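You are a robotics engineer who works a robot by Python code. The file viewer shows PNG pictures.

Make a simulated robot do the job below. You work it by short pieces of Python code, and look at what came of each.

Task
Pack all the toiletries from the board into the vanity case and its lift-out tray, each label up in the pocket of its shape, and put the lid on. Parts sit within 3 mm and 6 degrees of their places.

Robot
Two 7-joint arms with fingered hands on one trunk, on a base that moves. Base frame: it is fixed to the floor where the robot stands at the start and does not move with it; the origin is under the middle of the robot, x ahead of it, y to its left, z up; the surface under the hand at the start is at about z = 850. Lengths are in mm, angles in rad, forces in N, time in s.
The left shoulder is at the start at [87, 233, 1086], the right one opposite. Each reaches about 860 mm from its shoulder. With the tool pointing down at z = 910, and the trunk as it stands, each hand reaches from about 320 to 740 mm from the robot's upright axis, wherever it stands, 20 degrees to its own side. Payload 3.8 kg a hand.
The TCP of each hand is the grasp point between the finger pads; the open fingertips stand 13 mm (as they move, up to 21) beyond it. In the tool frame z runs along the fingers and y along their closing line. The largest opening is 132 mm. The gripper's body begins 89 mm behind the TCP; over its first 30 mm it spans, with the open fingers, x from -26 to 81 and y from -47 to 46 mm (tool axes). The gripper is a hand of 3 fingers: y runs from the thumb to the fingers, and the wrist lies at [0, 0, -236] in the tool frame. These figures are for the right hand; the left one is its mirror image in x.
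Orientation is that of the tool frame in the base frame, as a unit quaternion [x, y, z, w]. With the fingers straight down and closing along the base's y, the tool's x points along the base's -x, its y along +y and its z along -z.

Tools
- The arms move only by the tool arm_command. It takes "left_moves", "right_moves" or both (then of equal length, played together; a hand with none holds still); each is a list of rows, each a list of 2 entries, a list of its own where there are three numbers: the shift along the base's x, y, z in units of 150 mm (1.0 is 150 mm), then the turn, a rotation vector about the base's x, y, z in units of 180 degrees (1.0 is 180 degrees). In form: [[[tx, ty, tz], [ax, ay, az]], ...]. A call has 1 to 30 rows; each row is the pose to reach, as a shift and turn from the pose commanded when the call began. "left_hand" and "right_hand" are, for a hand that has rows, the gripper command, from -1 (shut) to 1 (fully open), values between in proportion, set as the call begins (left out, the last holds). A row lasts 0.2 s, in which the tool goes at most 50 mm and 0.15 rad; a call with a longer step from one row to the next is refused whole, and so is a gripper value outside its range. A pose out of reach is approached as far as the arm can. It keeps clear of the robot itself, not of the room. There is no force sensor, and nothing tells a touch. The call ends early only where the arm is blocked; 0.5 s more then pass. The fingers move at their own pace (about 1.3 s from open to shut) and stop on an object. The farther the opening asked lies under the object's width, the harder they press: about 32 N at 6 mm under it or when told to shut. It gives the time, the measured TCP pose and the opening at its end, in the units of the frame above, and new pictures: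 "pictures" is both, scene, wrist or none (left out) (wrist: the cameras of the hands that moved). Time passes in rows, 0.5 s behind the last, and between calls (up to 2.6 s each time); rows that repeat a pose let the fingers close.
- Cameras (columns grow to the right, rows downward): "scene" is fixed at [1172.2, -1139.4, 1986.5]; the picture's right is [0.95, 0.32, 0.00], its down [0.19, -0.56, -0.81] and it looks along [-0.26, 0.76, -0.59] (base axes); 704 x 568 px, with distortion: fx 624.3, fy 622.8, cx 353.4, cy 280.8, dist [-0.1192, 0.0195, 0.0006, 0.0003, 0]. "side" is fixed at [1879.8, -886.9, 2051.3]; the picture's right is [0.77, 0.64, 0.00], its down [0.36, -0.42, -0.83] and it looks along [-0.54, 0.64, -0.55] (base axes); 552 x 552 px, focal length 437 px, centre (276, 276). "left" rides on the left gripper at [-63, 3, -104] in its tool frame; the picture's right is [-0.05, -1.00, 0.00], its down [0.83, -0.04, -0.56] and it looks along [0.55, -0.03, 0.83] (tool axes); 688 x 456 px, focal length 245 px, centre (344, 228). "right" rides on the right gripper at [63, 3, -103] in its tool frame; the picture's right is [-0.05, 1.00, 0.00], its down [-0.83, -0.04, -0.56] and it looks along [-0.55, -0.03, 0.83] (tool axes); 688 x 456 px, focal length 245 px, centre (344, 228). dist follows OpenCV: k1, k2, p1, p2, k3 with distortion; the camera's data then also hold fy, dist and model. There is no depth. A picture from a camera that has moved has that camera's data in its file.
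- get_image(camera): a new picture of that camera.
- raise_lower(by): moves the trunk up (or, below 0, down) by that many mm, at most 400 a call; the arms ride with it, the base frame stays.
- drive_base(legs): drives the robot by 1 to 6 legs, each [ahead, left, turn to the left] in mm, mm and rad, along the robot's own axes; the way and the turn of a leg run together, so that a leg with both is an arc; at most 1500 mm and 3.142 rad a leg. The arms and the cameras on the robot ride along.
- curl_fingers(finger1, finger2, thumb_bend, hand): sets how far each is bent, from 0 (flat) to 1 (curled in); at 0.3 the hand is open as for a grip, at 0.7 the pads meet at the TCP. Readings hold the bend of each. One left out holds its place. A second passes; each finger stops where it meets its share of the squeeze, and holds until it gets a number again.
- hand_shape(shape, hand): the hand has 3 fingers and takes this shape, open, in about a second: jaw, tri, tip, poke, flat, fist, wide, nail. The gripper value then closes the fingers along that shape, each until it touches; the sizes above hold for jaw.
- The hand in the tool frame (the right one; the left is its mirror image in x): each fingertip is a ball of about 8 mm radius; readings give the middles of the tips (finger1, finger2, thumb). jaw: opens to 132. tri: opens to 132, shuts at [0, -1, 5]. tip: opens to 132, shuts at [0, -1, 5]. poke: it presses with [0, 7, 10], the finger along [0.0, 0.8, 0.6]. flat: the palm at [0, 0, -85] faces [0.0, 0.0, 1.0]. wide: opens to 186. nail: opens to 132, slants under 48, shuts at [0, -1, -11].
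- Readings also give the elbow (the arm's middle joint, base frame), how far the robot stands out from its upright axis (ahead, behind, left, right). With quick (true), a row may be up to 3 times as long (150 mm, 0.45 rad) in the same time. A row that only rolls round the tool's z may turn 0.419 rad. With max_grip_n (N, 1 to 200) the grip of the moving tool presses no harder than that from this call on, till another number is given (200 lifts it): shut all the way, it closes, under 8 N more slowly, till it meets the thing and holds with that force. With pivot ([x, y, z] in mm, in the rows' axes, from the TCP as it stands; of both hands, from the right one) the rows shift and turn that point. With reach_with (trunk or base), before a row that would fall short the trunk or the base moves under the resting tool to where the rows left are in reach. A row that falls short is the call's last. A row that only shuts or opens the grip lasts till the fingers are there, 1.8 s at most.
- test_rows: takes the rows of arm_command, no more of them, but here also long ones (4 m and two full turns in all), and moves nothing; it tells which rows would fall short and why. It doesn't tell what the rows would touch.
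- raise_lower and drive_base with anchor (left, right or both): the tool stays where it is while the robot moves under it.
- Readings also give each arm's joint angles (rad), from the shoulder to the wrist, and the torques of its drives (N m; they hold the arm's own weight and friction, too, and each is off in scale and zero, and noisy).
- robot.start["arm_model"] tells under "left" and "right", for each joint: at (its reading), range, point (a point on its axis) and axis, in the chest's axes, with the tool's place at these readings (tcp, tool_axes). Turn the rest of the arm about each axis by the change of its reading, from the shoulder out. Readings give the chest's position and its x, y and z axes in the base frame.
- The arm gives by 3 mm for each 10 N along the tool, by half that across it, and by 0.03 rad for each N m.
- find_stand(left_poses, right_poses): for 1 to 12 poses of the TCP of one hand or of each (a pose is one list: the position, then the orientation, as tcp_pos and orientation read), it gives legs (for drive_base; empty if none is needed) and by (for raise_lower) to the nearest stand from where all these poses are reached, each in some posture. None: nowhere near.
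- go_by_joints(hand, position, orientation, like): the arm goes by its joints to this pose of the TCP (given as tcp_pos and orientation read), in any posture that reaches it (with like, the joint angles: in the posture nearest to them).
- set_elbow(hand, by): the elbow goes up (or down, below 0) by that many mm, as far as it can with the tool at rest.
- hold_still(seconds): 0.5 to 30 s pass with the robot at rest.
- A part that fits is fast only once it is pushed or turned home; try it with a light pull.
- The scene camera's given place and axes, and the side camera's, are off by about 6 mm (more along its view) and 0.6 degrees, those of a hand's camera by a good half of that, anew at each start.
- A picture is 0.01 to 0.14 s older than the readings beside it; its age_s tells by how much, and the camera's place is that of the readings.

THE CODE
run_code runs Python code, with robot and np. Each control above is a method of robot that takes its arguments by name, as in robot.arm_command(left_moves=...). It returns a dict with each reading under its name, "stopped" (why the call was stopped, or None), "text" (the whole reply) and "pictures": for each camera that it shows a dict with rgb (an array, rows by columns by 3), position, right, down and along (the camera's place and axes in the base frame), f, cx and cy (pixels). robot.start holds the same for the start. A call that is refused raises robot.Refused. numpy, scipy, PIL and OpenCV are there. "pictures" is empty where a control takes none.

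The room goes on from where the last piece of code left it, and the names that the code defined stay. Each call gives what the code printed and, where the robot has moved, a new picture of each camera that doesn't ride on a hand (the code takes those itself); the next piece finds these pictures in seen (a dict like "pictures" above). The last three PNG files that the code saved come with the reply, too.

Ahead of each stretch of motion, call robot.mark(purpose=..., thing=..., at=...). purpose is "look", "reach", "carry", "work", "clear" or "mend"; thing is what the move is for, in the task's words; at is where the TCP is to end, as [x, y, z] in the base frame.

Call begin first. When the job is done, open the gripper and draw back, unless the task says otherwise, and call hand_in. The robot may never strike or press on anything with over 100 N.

Request:
begin()

```text
The code runs in /workdir/runs/start0.
t: 0.0
left_tcp_pos: [482.7, 276.3, 1101.5]
left_orientation: [0.001, 1.0, 0.0, 0.0]
left_grip_width: 132.2
left_shape: jaw
left_bend: [0.3, 0.3, 0.3]
left_fingertips: [[-12.5, 73.5, 5.0], [11.6, 74.1, 5.3], [-0.2, -75.1, 3.9]]
left_joint angles: [2.243, 1.386, -1.122, 1.621, -1.187, 2.011, -0.71]
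left_joint torques: [11.12, 1.25, 5.46, -1.57, -0.01, -0.03, 0.04]
left_elbow: [286.9, 459.2, 1198.9]
right_tcp_pos: [344.8, -139.4, 1067.4]
right_orientation: [0.001, 1.0, 0.001, 0.0]
right_grip_width: 131.8
right_shape: jaw
right_bend: [0.3, 0.3, 0.3]
right_fingertips: [[11.7, 74.2, 5.4], [-11.6, 74.2, 5.4], [0.4, -75.4, 4.0]]
right_joint angles: [2.126, 1.154, -0.792, 2.136, 2.164, -1.944, 0.077]
right_joint torques: [10.8, 2.75, 4.24, -1.83, -0.07, 0.06, 0.01]
right_elbow: [340.7, -413.2, 1180.7]
trunk travel left (down, up): [-375.0, 107.0]
robot x, y, heading: [-0.6, -3.7, 0.002]
stands out: [570.0, 280.0, 528.0, 485.0]
chest position: [41.0, -0.7, 1073.8]
chest axes: [[0.8929, 0.0, -0.4503], [0.0, 1.0, 0.0], [0.4503, 0.0, 0.8929]]
at 0 s; pictures: scene, side
```

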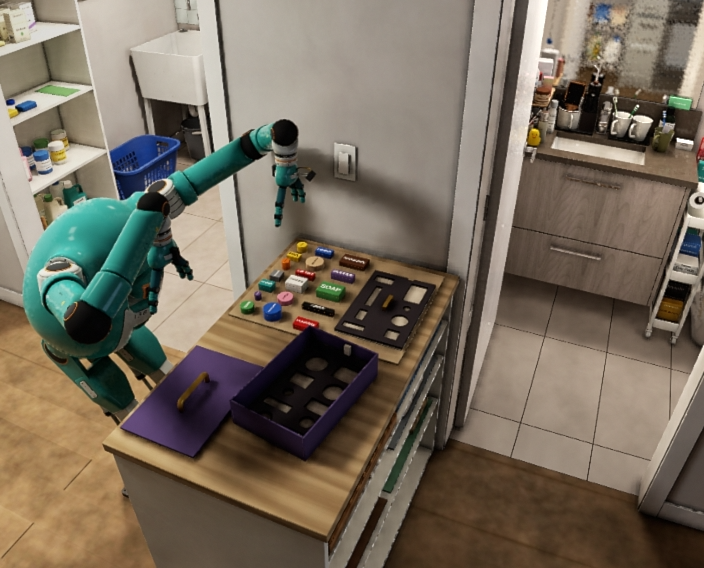

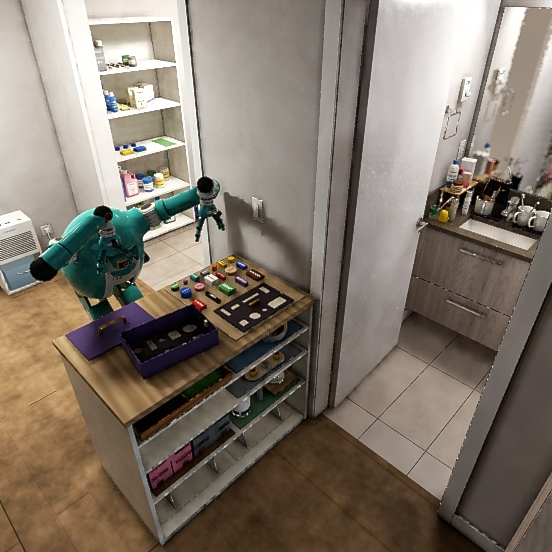

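```python
from PIL import Image
import cv2, json
print(robot.start.keys())
P={}
for c in ['scene','side','left','right']:
    r=robot.get_image(camera=c)
    print(r.keys())
    P[c]=r['pictures'][c]
    print({k:v for k,v in P[c].items() if k!='rgb'})
def save(name,rgb,box=None,s=1):
    im=Image.fromarray(np.asarray(rgb).astype(np.uint8))
    if box: im=im.crop(box)
    if s!=1: im=im.resize((int(im.width*s),int(im.height*s)),Image.BICUBIC)
    im.save(name)
save('a.png',P['scene']['rgb'],(210,220,470,380),5)
save('l.png',P['left']['rgb'],None,2)
save('r.png',P['right']['rgb'],None,2)
print(robot.start['arm_model'])
```

```text
dict_keys(['stopped', 'text', 't', 'left_tcp_pos', 'left_orientation', 'left_grip_width', 'left_shape', 'left_bend', 'left_fingertips', 'left_joint angles', 'left_joint torques', 'left_elbow', 'right_tcp_pos', 'right_orientation', 'right_grip_width', 'right_shape', 'right_bend', 'right_fingertips', 'right_joint angles', 'right_joint torques', 'right_elbow', 'trunk travel left (down, up)', 'robot x, y, heading', 'stands out', 'chest position', 'chest axes', 'pictures', 'arm_model'])
dict_keys(['stopped', 'text', 'taken', 'pictures'])
{'position': array([ 1172.2, -1139.4,  1986.5]), 'right': array([0.9466, 0.3225, 0.    ]), 'down': array([ 0.1903, -0.5585, -0.8074]), 'along': array([-0.2604,  0.7643, -0.59  ]), 'f': 624.3, 'cx': 353.4, 'cy': 280.8, 'fy': 622.8, 'dist': array([-0.1192,  0.0195,  0.0006,  0.0003,  0.    ]), 'model': 'radial', 'age_s': 0.036}
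dict_keys(['stopped', 'text', 'taken', 'pictures'])
{'position': array([1879.8, -886.9, 2051.3]), 'right': array([0.7652, 0.6438, 0.    ]), 'down': array([ 0.3552, -0.4222, -0.834 ]), 'along': array([-0.5369,  0.6382, -0.5518]), 'f': 436.6, 'cx': 276.0, 'cy': 276.0, 'age_s': 0.054}
dict_keys(['stopped', 'text', 'taken', 'pictures'])
{'position': array([ 545.9,  280.1, 1204.2]), 'right': array([ 5.210e-02, -9.986e-01,  5.000e-04]), 'down': array([-0.8309, -0.0431,  0.5548]), 'along': array([-0.554 , -0.0292, -0.8321]), 'f': 244.6, 'cx': 344.0, 'cy': 228.0, 'age_s': 0.034}
dict_keys(['stopped', 'text', 'taken', 'pictures'])
{'position': array([ 281.2, -134.7, 1171.5]), 'right': array([ 5.180e-02,  9.987e-01, -4.000e-04]), 'down': array([ 0.8304, -0.0428,  0.5555]), 'along': array([ 0.5548, -0.0292, -0.8315]), 'f': 244.6, 'cx': 344.0, 'cy': 228.0, 'age_s': 0.044}
{'left': {'at': [2.24257, 1.38597, -1.12225, 1.62193, -1.18682, 2.00992, -0.70965], 'range': [[-1.15192, 2.96706], [-0.40143, 2.56563], [-2.56563, 2.56563], [0.03491, 2.51327], [-2.86234, 2.86234], [-2.00713, 2.00713], [-3.00197, 3.00197]], 'point': [[20.0, 173.9, 0.0], [36.0, 233.1, 31.6], [71.3, 306.6, 83.7], [164.1, 458.8, 225.2], [207.3, 414.9, 303.6], [275.1, 276.1, 434.3], [299.8, 276.1, 385.2]], 'axis': [[0.0, -0.9553, -0.2955], [-0.6224, -0.2313, 0.7478], [-0.3648, -0.7595, -0.5386], [0.8611, -0.0552, -0.5054], [-0.335, 0.6861, -0.6457], [0.6771, 0.6519, 0.3413], [-0.4506, 0.0005, 0.8928]], 'slides': [False, False, False, False, False, False, False], 'tcp': [381.6, 276.0, 223.3], 'tool_axes': [[-0.8928, -0.0004, -0.4506], [-0.0002, 1.0, -0.0007], [0.4506, -0.0005, -0.8928]]}, 'right': {'at': [2.12546, 1.15314, -0.79203, 2.13698, 2.16368, -1.94465, 0.07679], 'range': [[-1.15192, 2.96706], [-0.40143, 2.56563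], [-2.56563, 2.56563], [0.03491, 2.51327], [-2.86234, 2.86234], [-2.00713, 2.00713], [-3.00197, 3.00197]], 'point': [[20.0, -173.9, 0.0], [37.3, -233.7, 29.7], [91.4, -293.4, 83.3], [220.1, -411.8, 229.0], [213.8, -327.7, 282.1], [167.7, -139.9, 341.9], [192.5, -139.8, 292.8]], 'axis': [[0.0, -0.9553, 0.2955], [0.5267, -0.2512, -0.8121], [0.559, -0.6174, 0.5535], [-0.8247, -0.3449, 0.4482], [-0.2274, 0.9279, 0.2955], [0.8902, 0.0751, 0.4492], [0.4504, 0.0012, -0.8928]], 'slides': [False, False, False, False, False, False, False], 'tcp': [274.2, -139.6, 130.8], 'tool_axes': [[-0.8928, 0.0016, -0.4504], [0.0009, 1.0, 0.0018], [0.4504, 0.0012, -0.8928]]}}
at 0 s; pictures: a.png, l.png, r.png
```

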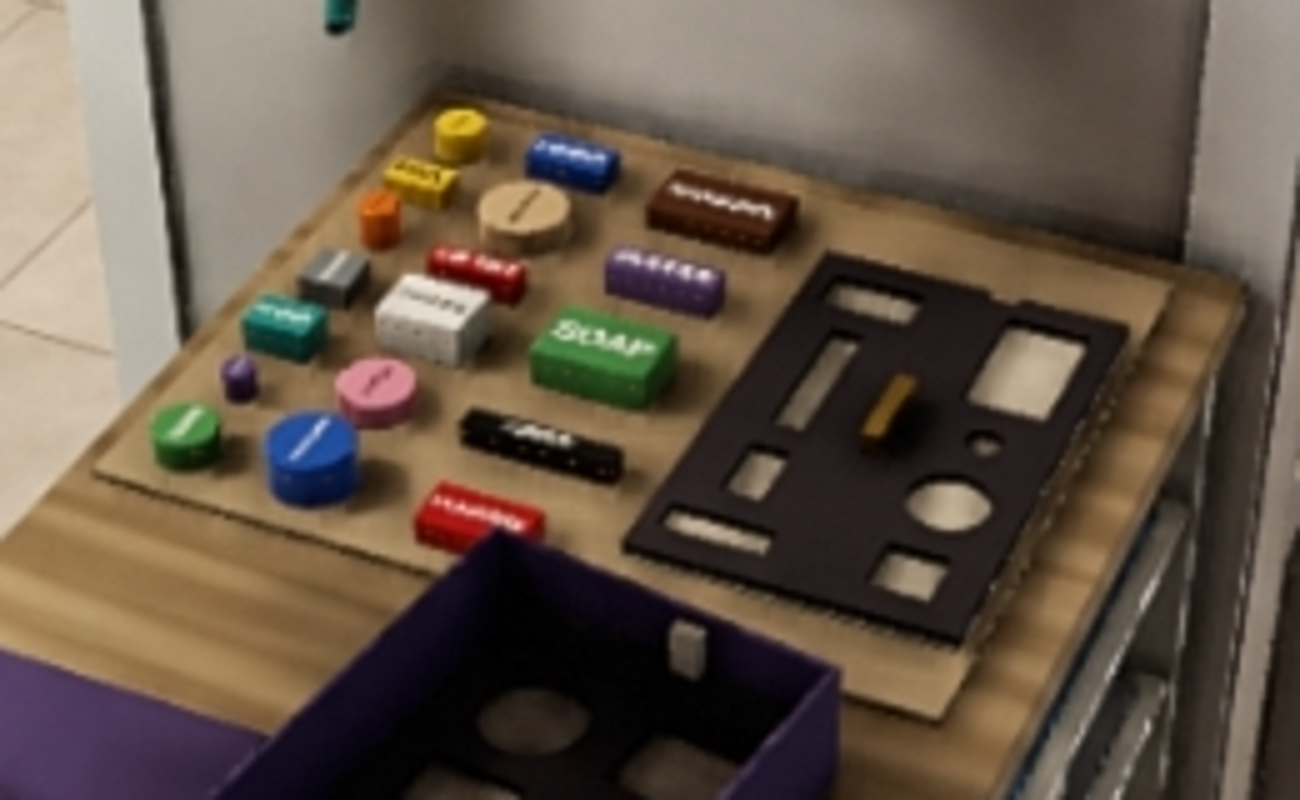

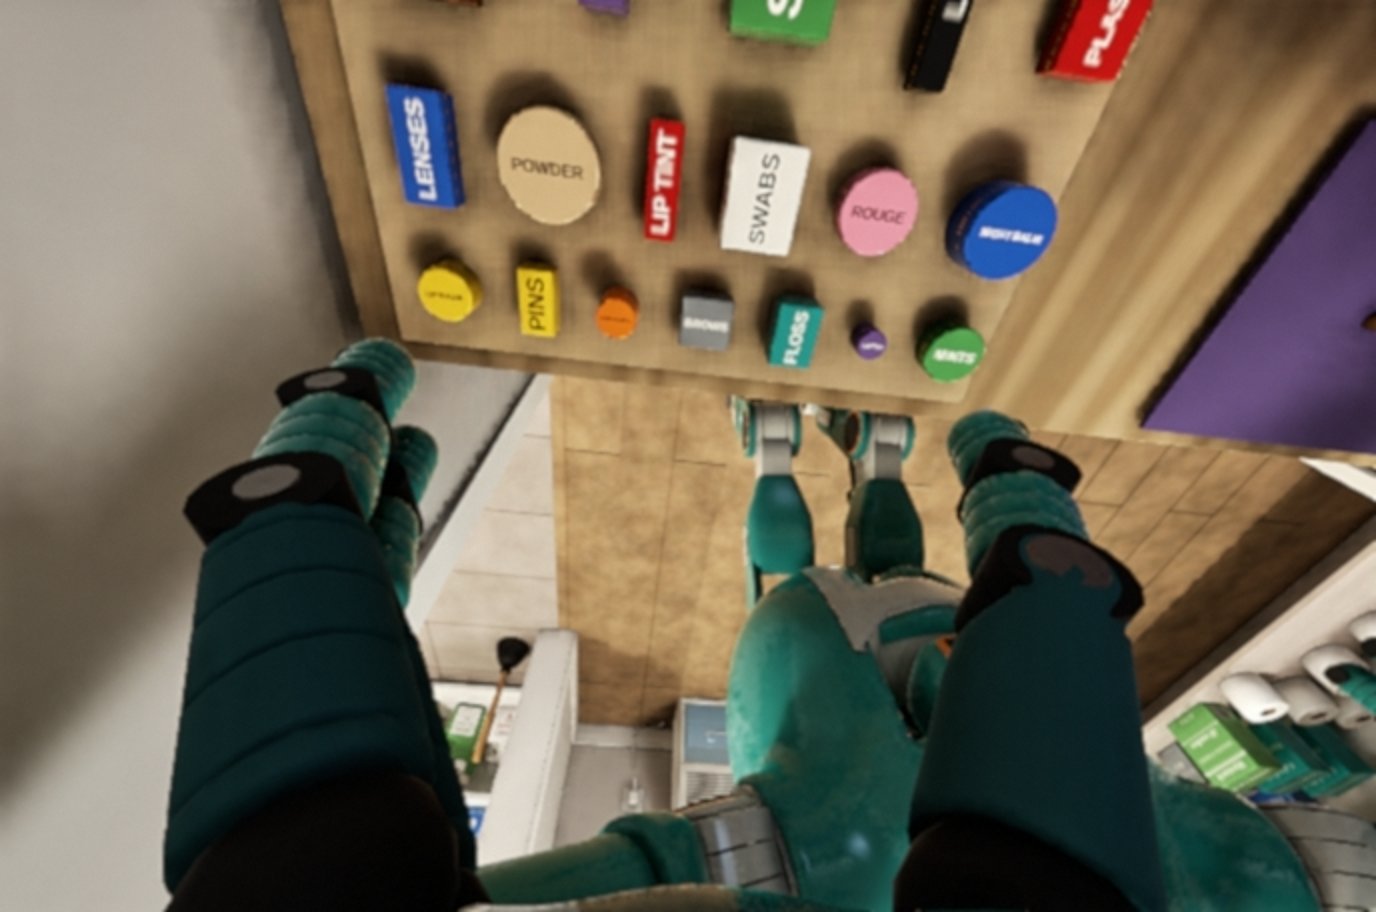

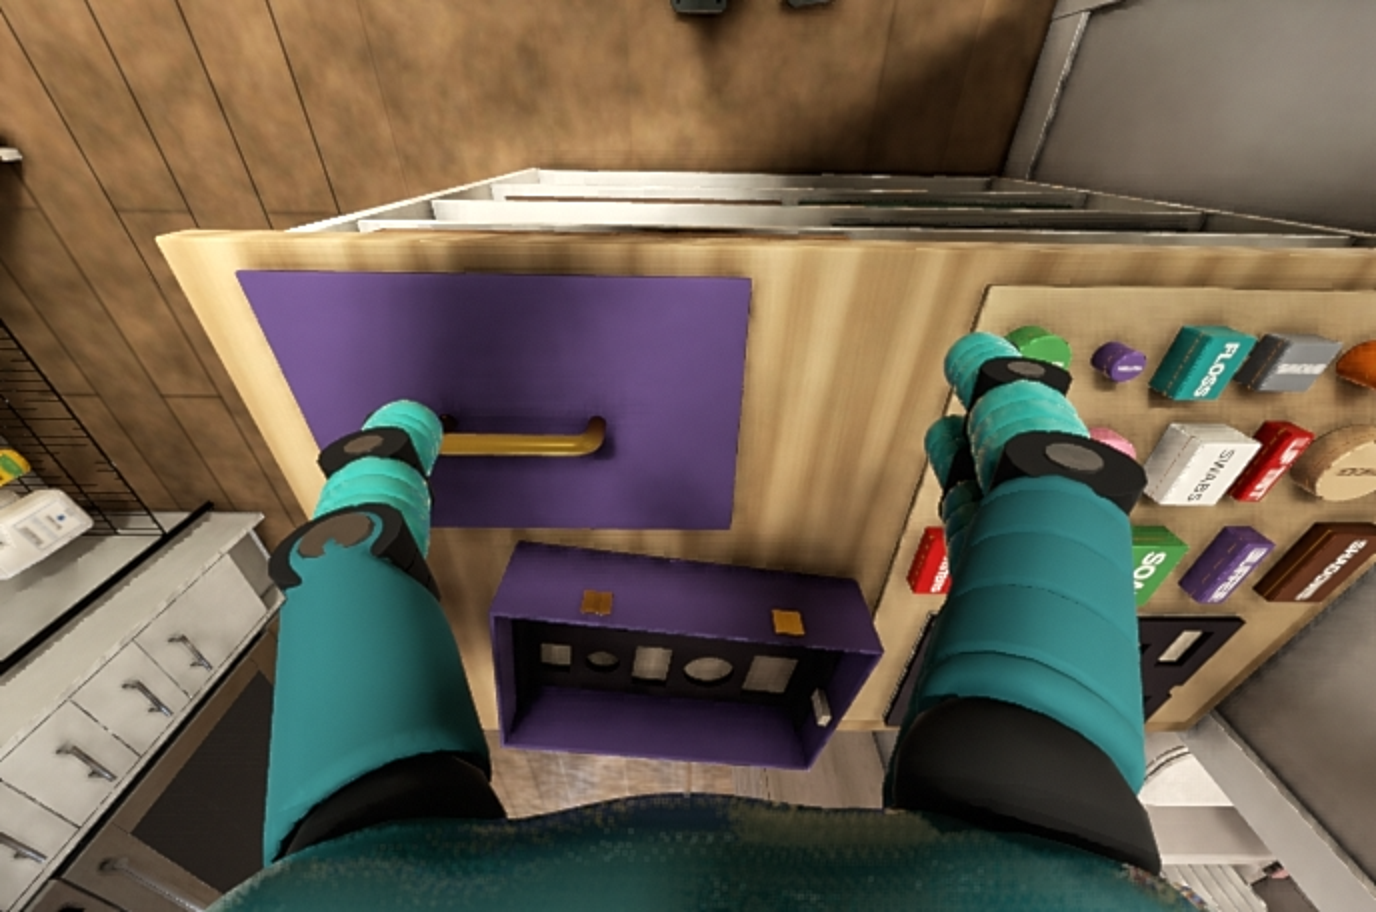

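```python
from scipy.spatial.transform import Rotation as Rot
from scipy.optimize import least_squares
from PIL import ImageDraw
def camR(c):
    M=np.array([c['right'],c['down'],c['along']],float)
    u,s,vt=np.linalg.svd(M); return u@vt
def proj(c,X):
    X=np.asarray(X,float); R=camR(c)
    Y=(X-np.asarray(c['position']))@R.T
    x=Y[...,0]/Y[...,2]; y=Y[...,1]/Y[...,2]
    if c.get('dist') is not None:
        k1,k2,p1,p2,k3=c['dist']; r2=x*x+y*y
        f=1+k1*r2+k2*r2*r2+k3*r2**3
        x,y=x*f+2*p1*x*y+p2*(r2+2*x*x), y*f+p1*(r2+2*y*y)+2*p2*x*y
    u=c['f']*x+c['cx']; v=c.get('fy',c['f'])*y+c['cy']
    u=np.where(Y[...,2]>1,u,-1e4)
    return np.stack([u,v],-1)
def ray(c,uv):
    uv=np.asarray(uv,float)
    x=(uv[...,0]-c['cx'])/c['f']; y=(uv[...,1]-c['cy'])/c.get('fy',c['f'])
    if c.get('dist') is not None:
        k1,k2,p1,p2,k3=c['dist']; x0,y0=x.copy(),y.copy()
        for _ in range(20):
            r2=x*x+y*y; f=1+k1*r2+k2*r2*r2+k3*r2**3
            x=(x0-(2*p1*x*y+p2*(r2+2*x*x)))/f; y=(y0-(p1*(r2+2*y*y)+2*p2*x*y))/f
    d=np.stack([x,y,np.ones_like(x)],-1)@camR(c)
    return d/np.linalg.norm(d,axis=-1,keepdims=True)
def onz(c,uv,z):
    d=ray(c,uv); p=np.asarray(c['position'])
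    return p+d*((z-p[2])/d[...,2])[...,None]
def ortho(c,xr,yr,z,s=3,gamma=1.0,grid=50,name=None,draw=None):
    # up = +x, left = +y
    xs=xr[1]-(np.arange(int((xr[1]-xr[0])*s))+.5)/s; ys=yr[1]-(np.arange(int((yr[1]-yr[0])*s))+.5)/s
    X,Y=np.meshgrid(xs,ys,indexing='ij')
    uv=proj(c,np.stack([X,Y,np.full_like(X,z)],-1)).astype(np.float32)-0.5
    im=cv2.remap(np.asarray(c['rgb']).astype(np.uint8),uv[...,0],uv[...,1],cv2.INTER_CUBIC)
    if gamma!=1: im=(255*(im/255.)**gamma).astype(np.uint8)
    I=Image.fromarray(im); d=ImageDraw.Draw(I,'RGBA')
    if grid:
        for x in np.arange(np.ceil(xr[0]/grid)*grid,xr[1],grid):
            d.line([(0,(xr[1]-x)*s),(I.width,(xr[1]-x)*s)],fill=(0,255,255,60)); d.text((2,(xr[1]-x)*s),str(int(x)),fill=(255,255,0))
        for y in np.arange(np.ceil(yr[0]/grid)*grid,yr[1],grid):
            d.line([((yr[1]-y)*s,0),((yr[1]-y)*s,I.height)],fill=(0,255,255,60)); d.text(((yr[1]-y)*s+2,2),str(int(y)),fill=(255,255,0))
    if draw:
        for pts,col in draw:
            d.line([((yr[1]-p[1])*s,(xr[1]-p[0])*s) for p in pts],fill=col)
    if name: I.save(name)
    return I
ortho(P['scene'],(250,850),(-450,550),865,1.5,0.7,name='a.png')
ortho(P['side'],(250,850),(-450,550),865,1.5,0.7,name='b.png')
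ortho(P['right'],(250,850),(-450,550),865,1.5,0.7,name='c.png')
```

```text
at 0 s; pictures: a.png, b.png, c.png
```

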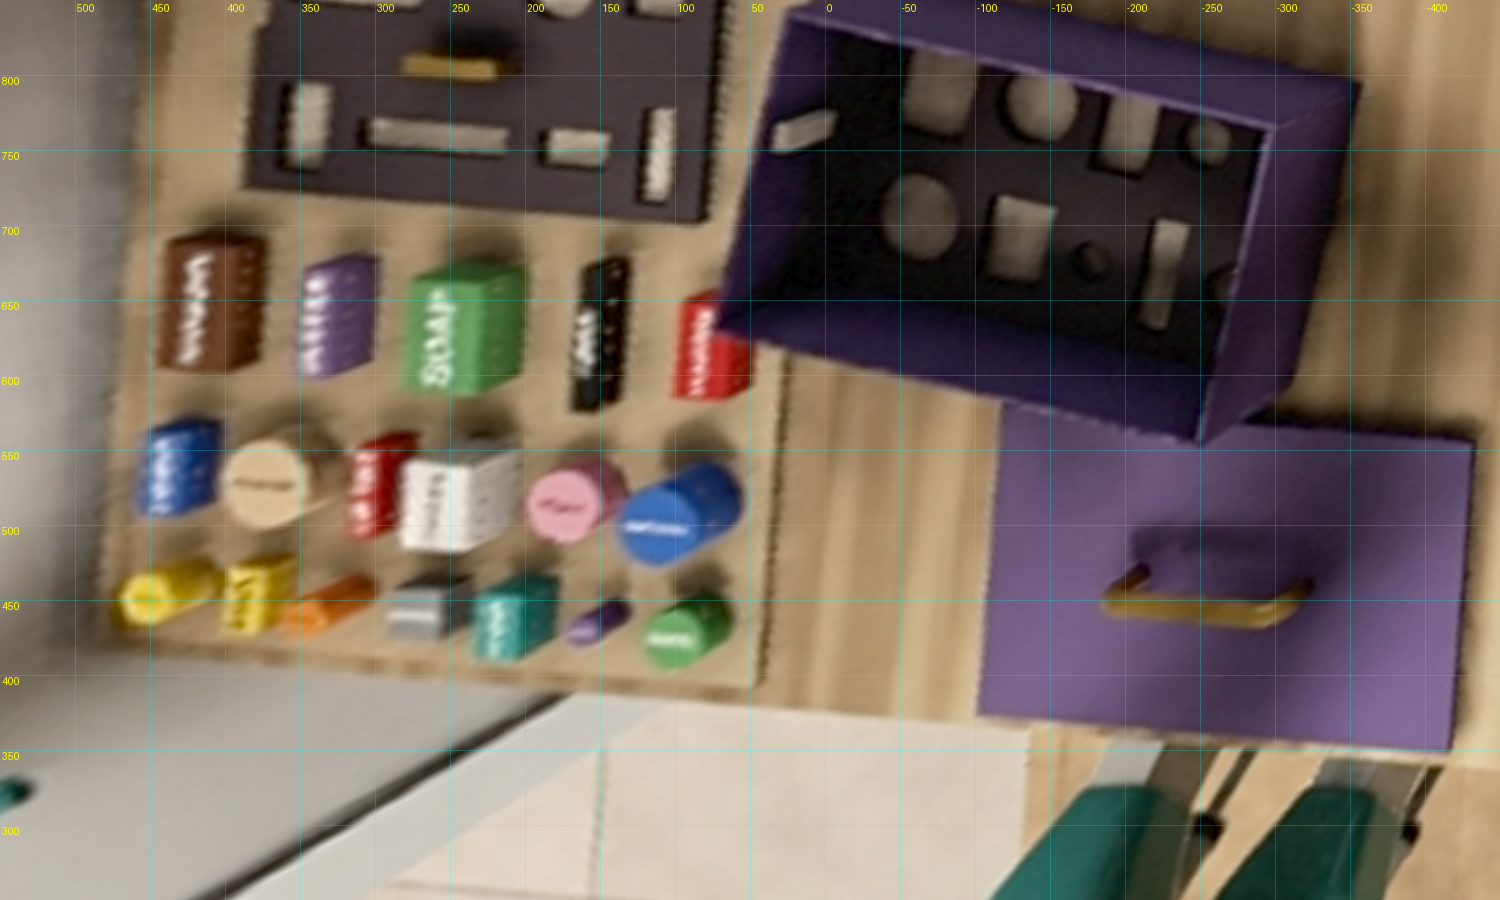

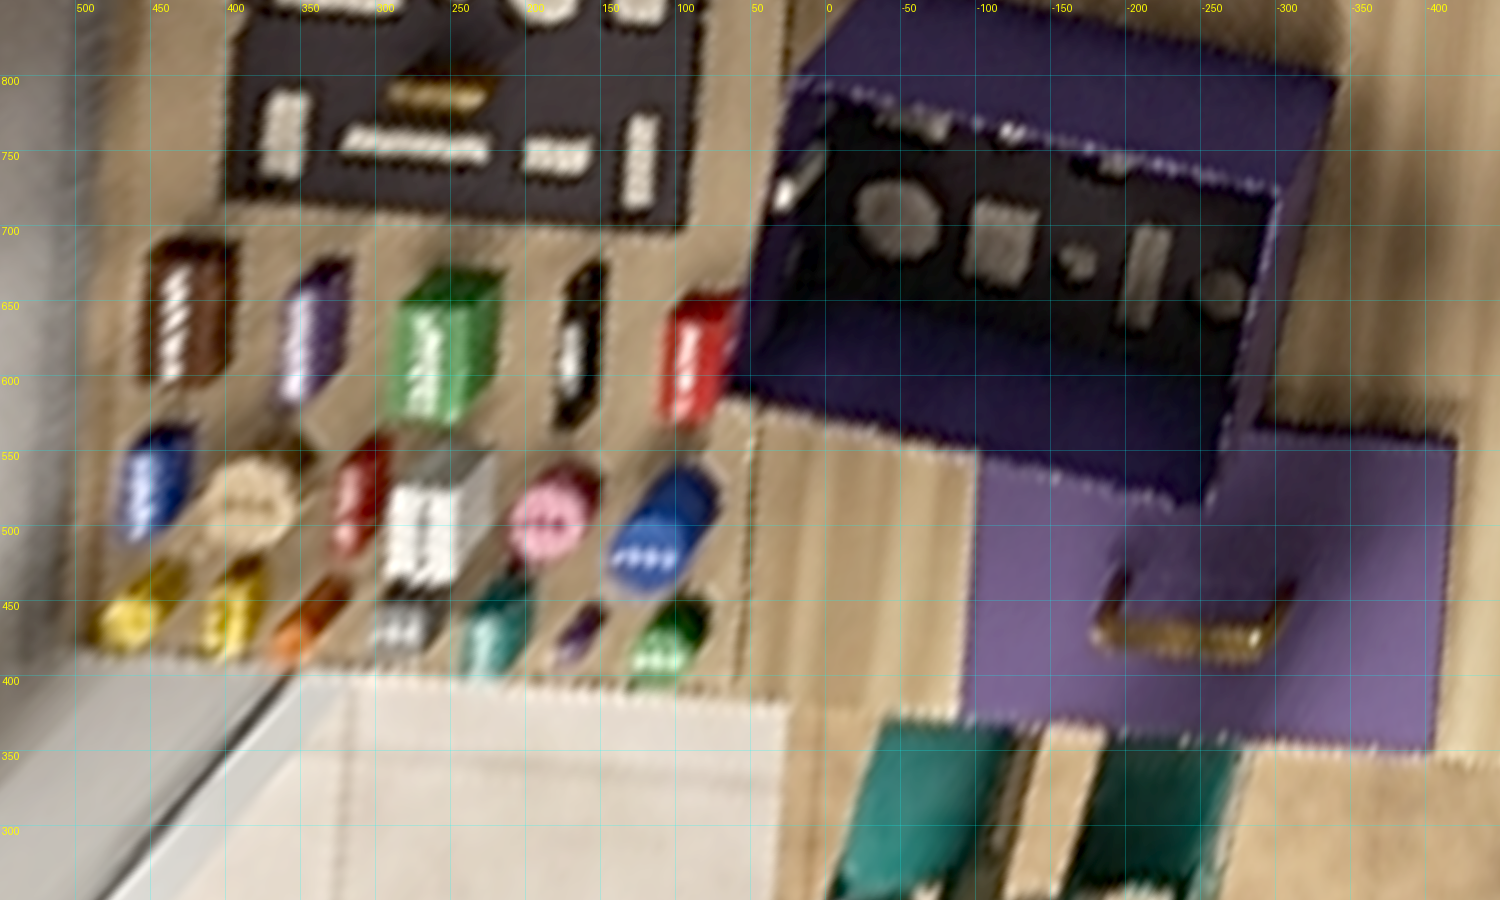

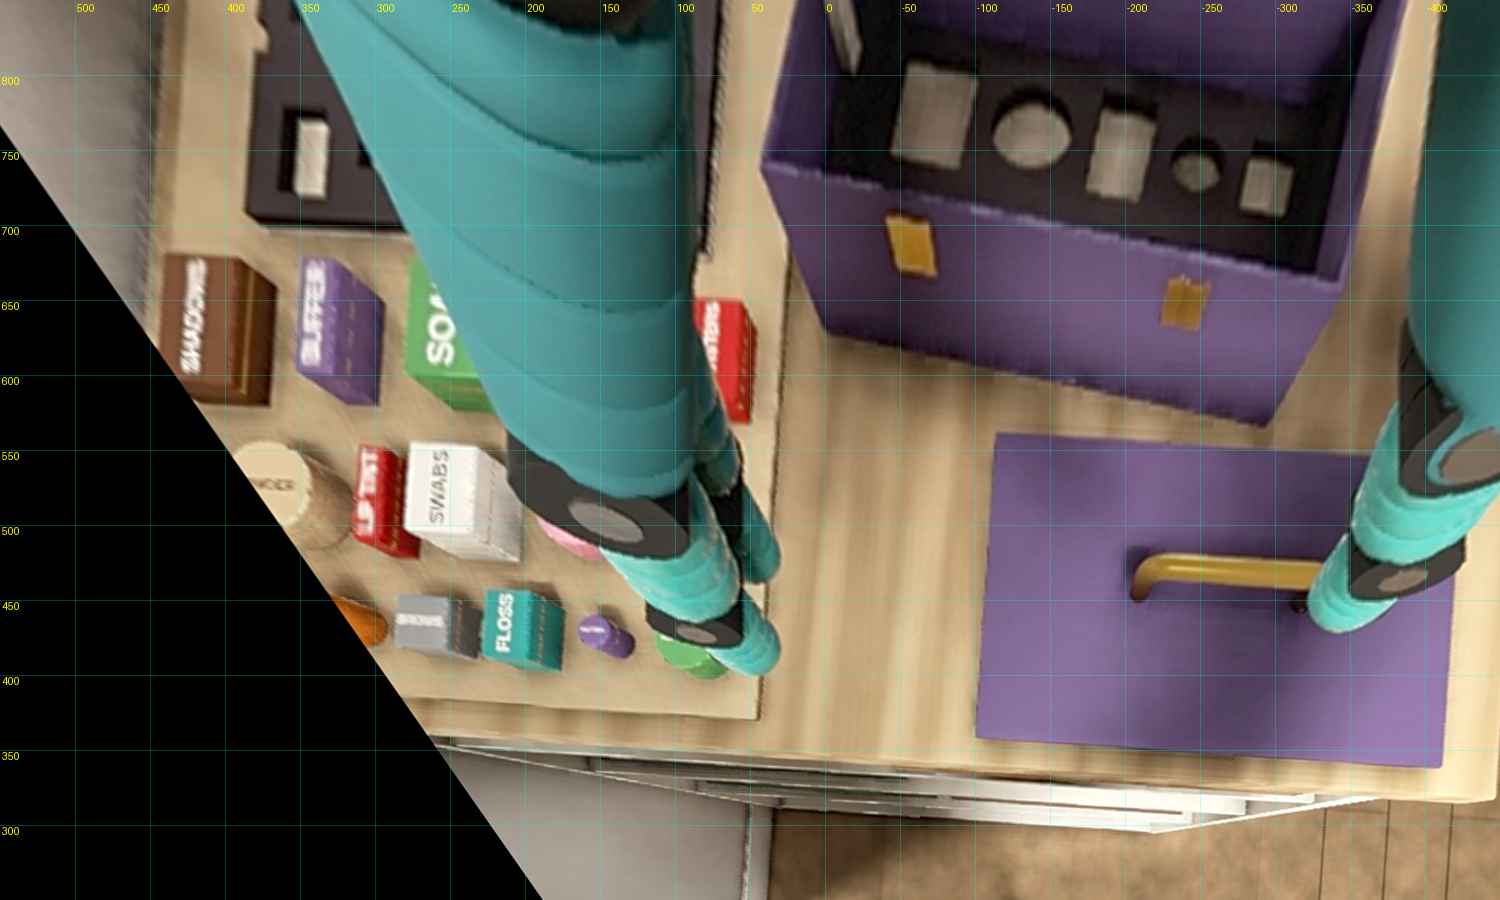

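```python
save('a.png',P['scene']['rgb'],(0,100,350,520),3)
save('b.png',P['side']['rgb'],(0,150,340,450),4)
print('toe',onz(P['right'],[350,7],30),onz(P['right'],[405,3],30))
print('cab floor edge',onz(P['right'],[268,85],0),onz(P['right'],[497,89],0))
print('wall corner floor',onz(P['right'],[503,88],0),onz(P['right'],[520,88],0),onz(P['right'],[528,8],0))
ortho(P['scene'],(350,1000),(-500,550),850,1.4,0.7,name='c.png')
```

```text
toe [ 114.92178785 -105.56313801   30.        ] [114.41742386  85.74974287  30.        ]
cab floor edge [ 335.10568222 -453.28957804    0.        ] [398.89125593 498.13364127   0.        ]
wall corner floor [396.493284   522.01608662   0.        ] [400.15850591 592.71688181   0.        ] [146.45789246 534.50717033   0.        ]
at 0 s; pictures: a.png, b.png, c.png
```

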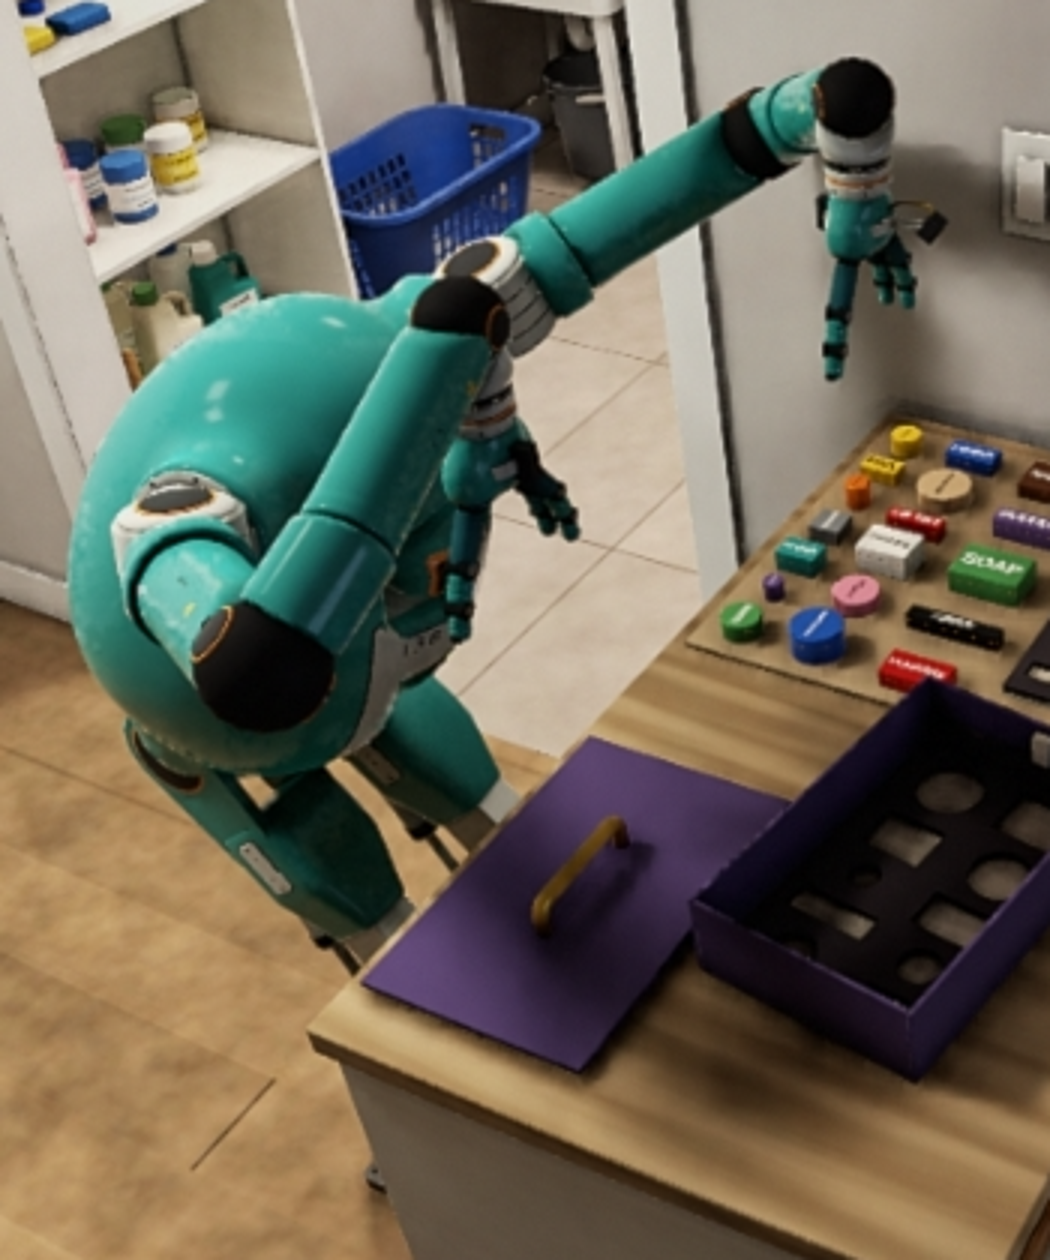

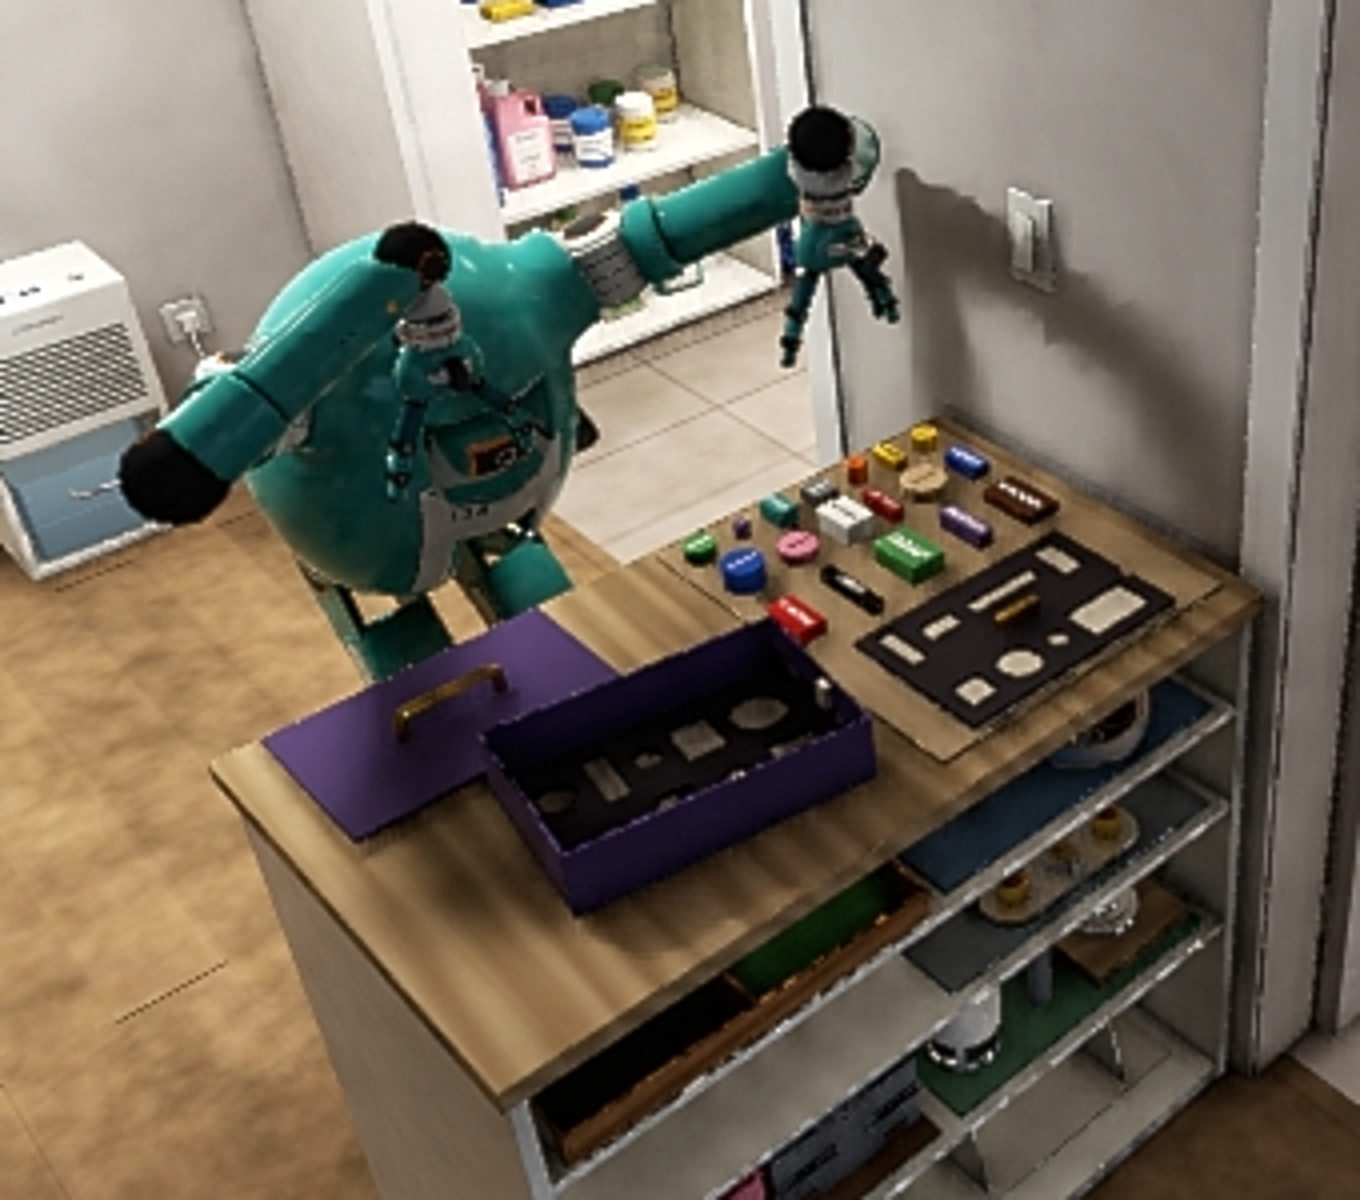

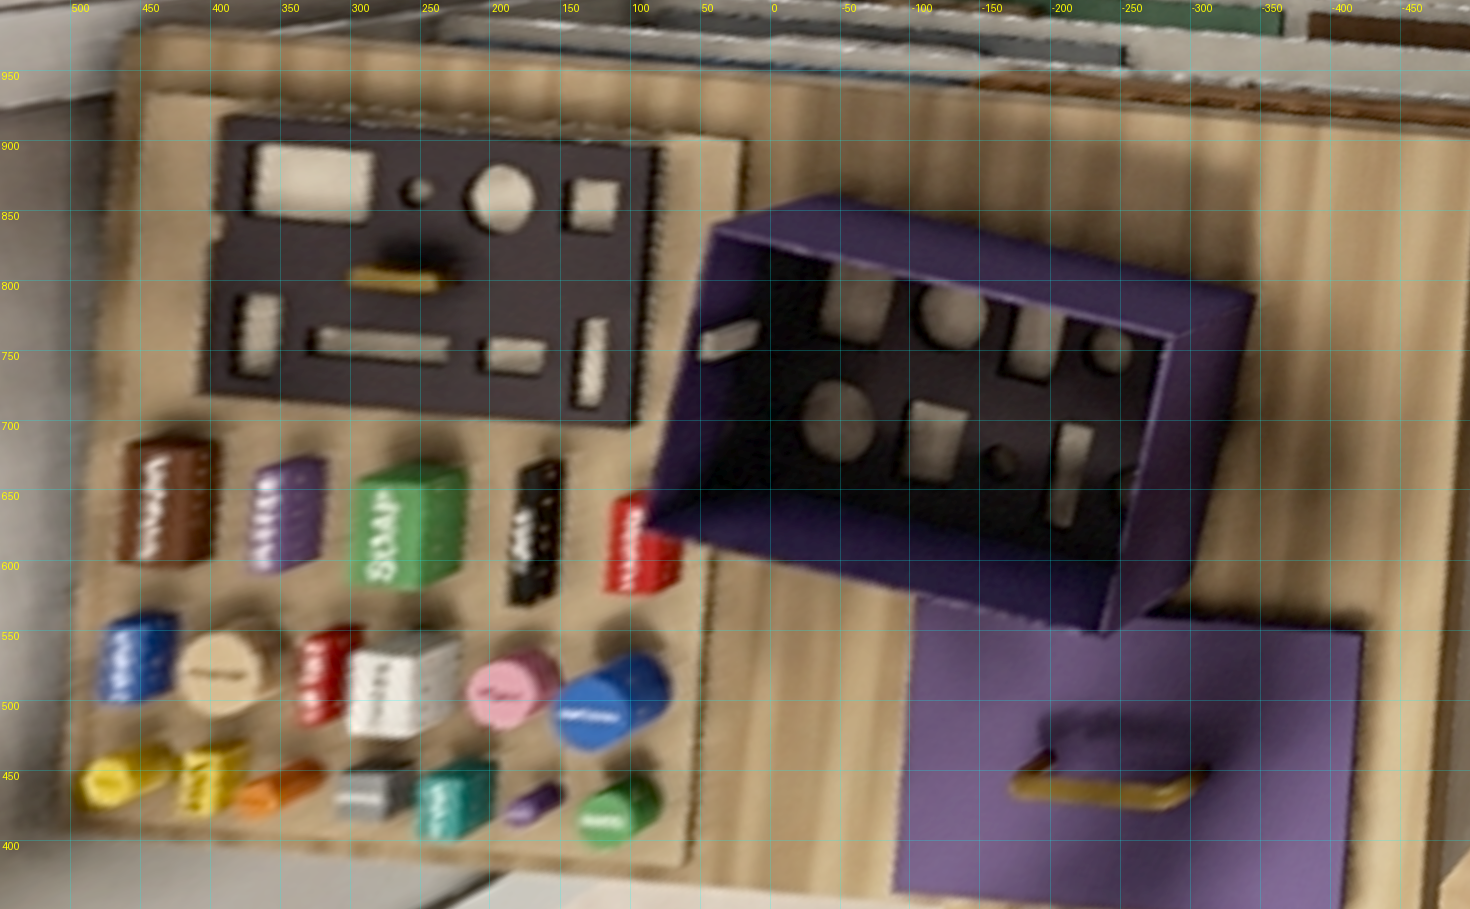

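```python
def tri(obs):
    A=np.zeros((3,3));b=np.zeros(3)
    for c,uv in obs:
        d=ray(c,uv);M=np.eye(3)-np.outer(d,d);A+=M;b+=M@np.asarray(c['position'])
    X=np.linalg.solve(A,b)
    return X.round(1),[np.round(proj(c,X)-uv,1) for c,uv in obs]
print('belly cam',tri([(P['scene'],[146,292]),(P['side'],[122,264]),(P['left'],[474,325])]))
print('L knee',tri([(P['scene'],[160,367]),(P['left'],[388,238])]))
print('R knee',tri([(P['scene'],[128,402]),(P['left'],[441,239])]))
print('table left edge',onz(P['left'],[140,0],850),onz(P['left'],[179,165],850))
print('table front edge',onz(P['left'],[275,186],850),onz(P['left'],[650,228],850),onz(P['right'],[80,118],850),onz(P['right'],[680,124],850))
print('wall floor',onz(P['left'],[210,285],0),onz(P['left'],[272,188],0),onz(P['left'],[276,190],0),onz(P['left'],[280,300],0))
print('switch',tri([(P['scene'],[344,162]),(P['side'],[257,210])]))
q=[0,1,0,0]
for name,lp in [('case',[[775,-75,890],[725,-295,890],[655,-265,890],[455,430,880],[630,410,880],[430,200,880],[430,85,880]]),
                ('case2',[[775,-75,890],[725,-295,890],[655,-265,890],[455,430,880],[630,410,880],[510,85,880],[805,250,900]]),
                ('tray',[[865,330,890],[855,110,890],[455,430,880],[630,410,880],[430,145,880]])]:
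    r=robot.find_stand(left_poses=[p+q for p in lp]); print(name,r['text'])
r=robot.find_stand(left_poses=[[900,233,890]+q]); print(r['text'])
ortho(P['left'],(370,680),(0,520),875,2.8,1,name='a.png')
```

```text
belly cam (array([146.3,   9.9, 919.2]), [array([-0.9, -2.6]), array([0.3, 1.7]), array([0.5, 0.3])])
L knee (array([ 46.2,  97.4, 500.3]), [array([-0.7, -0.5]), array([ 0. , -0.8])])
R knee (array([ 51.2, -88.6, 509.9]), [array([0.8, 0.5]), array([0. , 0.8])])
table left edge [592.38069287 501.56826307 850.        ] [409.65834631 518.18091802 850.        ]
table front edge [383.19717919 379.3442738  850.        ] [ 337.65995558 -264.57331914  850.        ] [ 318.50506277 -458.2581758   850.        ] [363.31330057 274.84416603 850.        ]
wall floor [-783.6245693  1149.94080967    0.        ] [-19.66696499 634.68701257   0.        ] [-30.25712894 614.56431909   0.        ] [-916.40874725  675.03657671    0.        ]
switch (array([ 575.3,  521.6, 1156.8]), [array([-0.1, -1.4]), array([-0.1,  0.9])])
case legs: None
by: None
case2 legs: [[75.0, 75.0, 0.0], [0.0, 0.0, -1.047]]
by: -200.0
tray legs: [[75.0, 225.0, 0.0], [0.0, 0.0, -1.047]]
by: -200.0
legs: [[1200.0, -150.0, 0.0]]
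by: 0.0
at 0 s; pictures: scene, side, a.png
```

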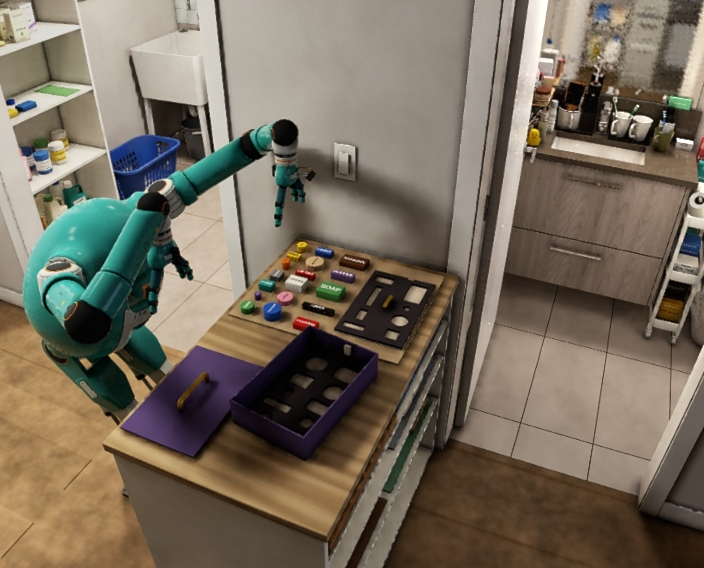

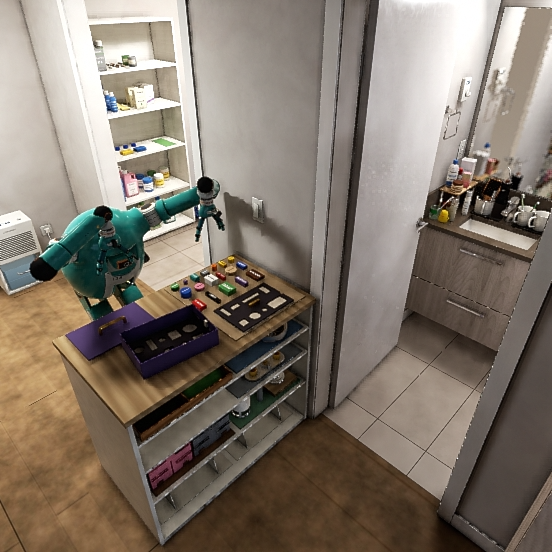

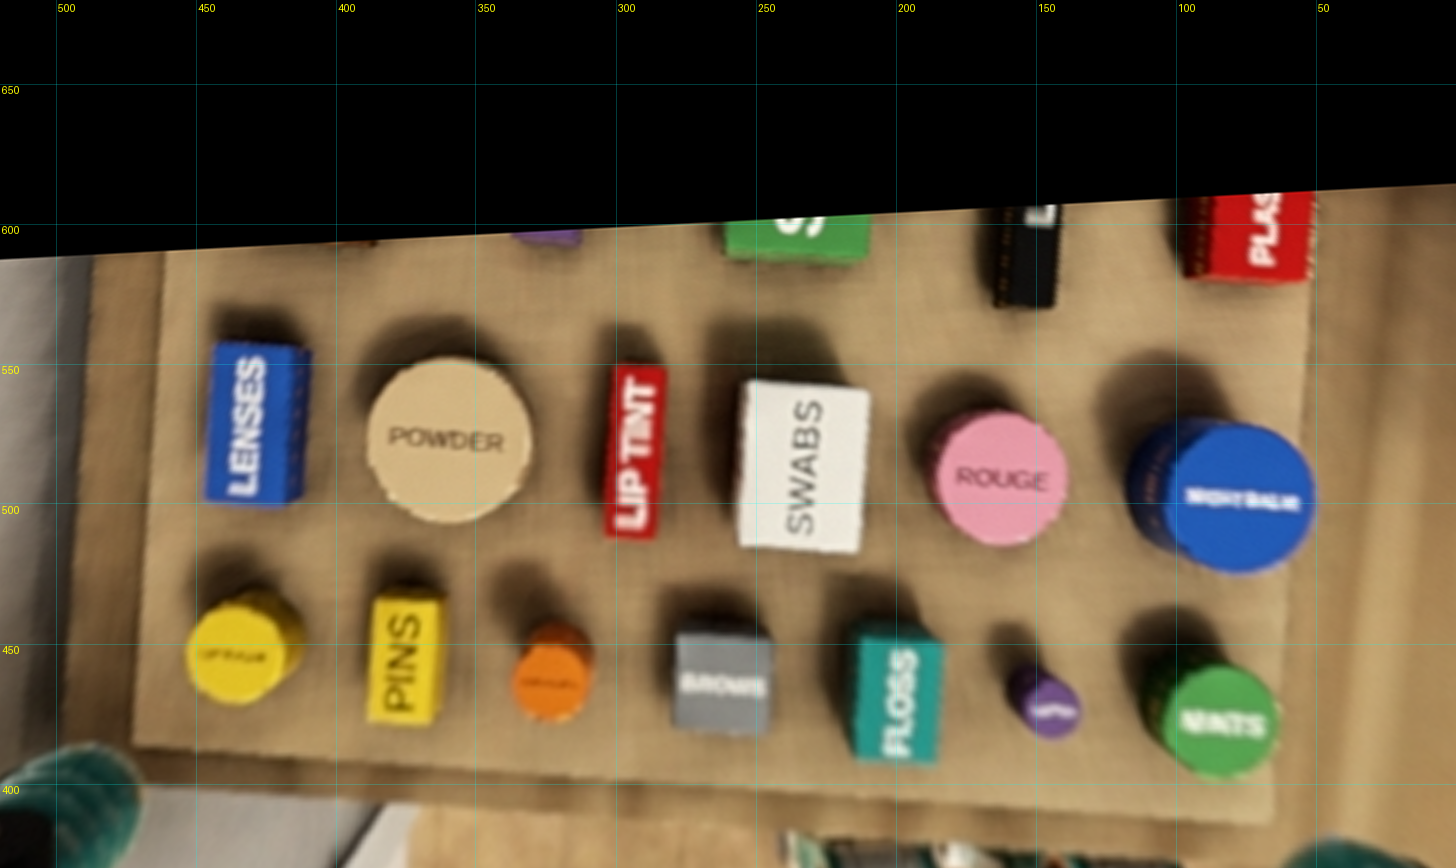

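```python
S=dict(robot.start)
def Rz(a): return Rot.from_euler('z',a,degrees=True)
Q0=Rot.from_quat([0,1,0,0])
def ori(yaw,tx=0,ty=0):
    # yaw about base z of the straight-down pose; tx,ty tilt about tool x / tool y (deg)
    return Rz(yaw)*Q0*Rot.from_euler('xy',[tx,ty],degrees=True)
CMD={h:(np.array(S[h+'_tcp_pos'],float),Rot.from_quat(S[h+'_orientation'])) for h in ['left','right']}
def rows_of(h,poses):
    p0,R0=CMD[h]
    return [[list(map(float,(np.asarray(p)-p0)/150)),list(map(float,(R*R0.inv()).as_rotvec()/np.pi))] for p,R in poses]
for p in [(700,233,890),(680,233,890),(600,-100,890),(560,-160,890),(300,233,890),(280,233,890),(300,300,890),(320,560,880)]:
    for yaw in [0,180]:
        r=robot.test_rows(left_moves=rows_of('left',[((450,250,950),ori(yaw/2)),(p,ori(yaw))]))
        print(p,yaw,r['text'][:400].replace('\n',' | '))
```

```text
(700, 233, 890) 0 every row is in reach | left fingertips at the last pose, as now bent (base frame): [[711.0, 307.0, 885.0], [687.0, 307.0, 885.0], [700.0, 158.0, 886.0]]
(700, 233, 890) 180 left hand would fall short: row 2 (row 2: joint 7 at its end (1 is at the shoulder); short by 61.0 mm and 1.117 rad; another posture of the arm reaches the last pose; with reach_with the robot looks for a place from which the rows are in reach) | left fingertips at the last pose, as now bent (base frame): [[688.0, 159.0, 885.0], [712.0, 159.0, 885.0], [699.0, 308.0, 886.0]]
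(680, 233, 890) 0 every row is in reach | left fingertips at the last pose, as now bent (base frame): [[691.0, 307.0, 885.0], [667.0, 307.0, 885.0], [680.0, 158.0, 886.0]]
(680, 233, 890) 180 left hand would fall short: row 2 (row 2: joint 7 at its end (1 is at the shoulder); short by 53.0 mm and 1.065 rad; another posture of the arm reaches the last pose; with reach_with the robot looks for a place from which the rows are in reach) | left fingertips at the last pose, as now bent (base frame): [[668.0, 159.0, 885.0], [692.0, 159.0, 885.0], [679.0, 308.0, 886.0]]
(600, -100, 890) 0 every row is in reach | left fingertips at the last pose, as now bent (base frame): [[611.0, -26.0, 885.0], [587.0, -26.0, 885.0], [600.0, -175.0, 886.0]]
(600, -100, 890) 180 left hand would fall short: row 2 (row 2: joint 7 at its end (1 is at the shoulder); short by 53.0 mm and 0.646 rad; another posture of the arm reaches the last pose; with reach_with the robot looks for a place from which the rows are in reach) | left fingertips at the last pose, as now bent (base frame): [[588.0, -174.0, 885.0], [612.0, -174.0, 885.0], [599.0, -25.0, 886.0]]
(560, -160, 890) 0 every row is in reach | left fingertips at the last pose, as now bent (base frame): [[571.0, -86.0, 885.0], [547.0, -86.0, 885.0], [560.0, -235.0, 886.0]]
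(560, -160, 890) 180 left hand would fall short: row 2 (row 2: joint 7 at its end (1 is at the shoulder); short by 50.0 mm and 0.541 rad; another posture of the arm reaches the last pose; with reach_with the robot looks for a place from which the rows are in reach) | left fingertips at the last pose, as now bent (base frame): [[548.0, -234.0, 885.0], [572.0, -234.0, 885.0], [559.0, -85.0, 886.0]]
(300, 233, 890) 0 left hand would fall short: row 2 (row 2: joint 4 at its end (1 is at the shoulder); short by 26.0 mm and 0.0 rad; another posture of the arm reaches the last pose; with reach_with the robot looks for a place from which the rows are in reach) | left fingertips at the last pose, as now bent (base frame): [[311.0, 307.0, 885.0], [287.0, 307.0, 885.0], [300.0, 158.0, 886.0]]
(300, 233, 890) 180 left hand would fall short: row 2 (row 2: joint 4, 6 at its end (1 is at the shoulder); short by 24.0 mm and 0.698 rad; another posture of the arm reaches the last pose; with reach_with the robot looks for a place from which the rows are in reach) | left fingertips at the last pose, as now bent (base frame): [[288.0, 159.0, 885.0], [312.0, 159.0, 885.0], [299.0, 308.0, 886.0]]
(280, 233, 890) 0 left hand would fall short: row 2 (row 2: joint 4 at its end (1 is at the shoulder); short by 54.0 mm and 0.0 rad; the last pose is in reach with the trunk moved by 50.0 mm; with reach_with the robot looks for a place from which the rows are in reach) | left fingertips at the last pose, as now bent (base frame): [[291.0, 307.0, 885.0], [267.0, 307.0, 885.0], [280.0, 158.0, 886.0]]
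(280, 233, 890) 180 left hand would fall short: row 2 (row 2: joint 4, 6 at its end (1 is at the shoulder); short by 43.0 mm and 1.1 rad; the last pose is in reach with the trunk moved by 50.0 mm; with reach_with the robot looks for a place from which the rows are in reach) | left fingertips at the last pose, as now bent (base frame): [[268.0, 159.0, 885.0], [292.0, 159.0, 885.0], [279.0, 308.0, 886.0]]
(300, 300, 890) 0 left hand would fall short: row 2 (row 2: joint 4 at its end (1 is at the shoulder); short by 25.0 mm and 0.0 rad; another posture of the arm reaches the last pose; with reach_with the robot looks for a place from which the rows are in reach) | left fingertips at the last pose, as now bent (base frame): [[311.0, 374.0, 885.0], [287.0, 374.0, 885.0], [300.0, 225.0, 886.0]]
(300, 300, 890) 180 left hand would fall short: row 2 (row 2: joint 4, 6, 7 at its end (1 is at the shoulder); short by 17.0 mm and 0.471 rad; another posture of the arm reaches the last pose; with reach_with the robot looks for a place from which the rows are in reach) | left fingertips at the last pose, as now bent (base frame): [[288.0, 226.0, 885.0], [312.0, 226.0, 885.0], [299.0, 375.0, 886.0]]
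(320, 560, 880) 0 every row is in reach | left fingertips at the last pose, as now bent (base frame): [[331.0, 634.0, 875.0], [307.0, 634.0, 875.0], [320.0, 485.0, 876.0]]
(320, 560, 880) 180 left hand would fall short: row 2 (row 2: joint 7 at its end (1 is at the shoulder); short by 97.0 mm and 1.344 rad; another posture of the arm reaches the last pose; with reach_with the robot looks for a place from which the rows are in reach) | left fingertips at the last pose, as now bent (base frame): [[308.0, 486.0, 875.0], [332.0, 486.0, 875.0], [319.0, 635.0, 876.0]]
at 0 s; pictures: scene, side
```

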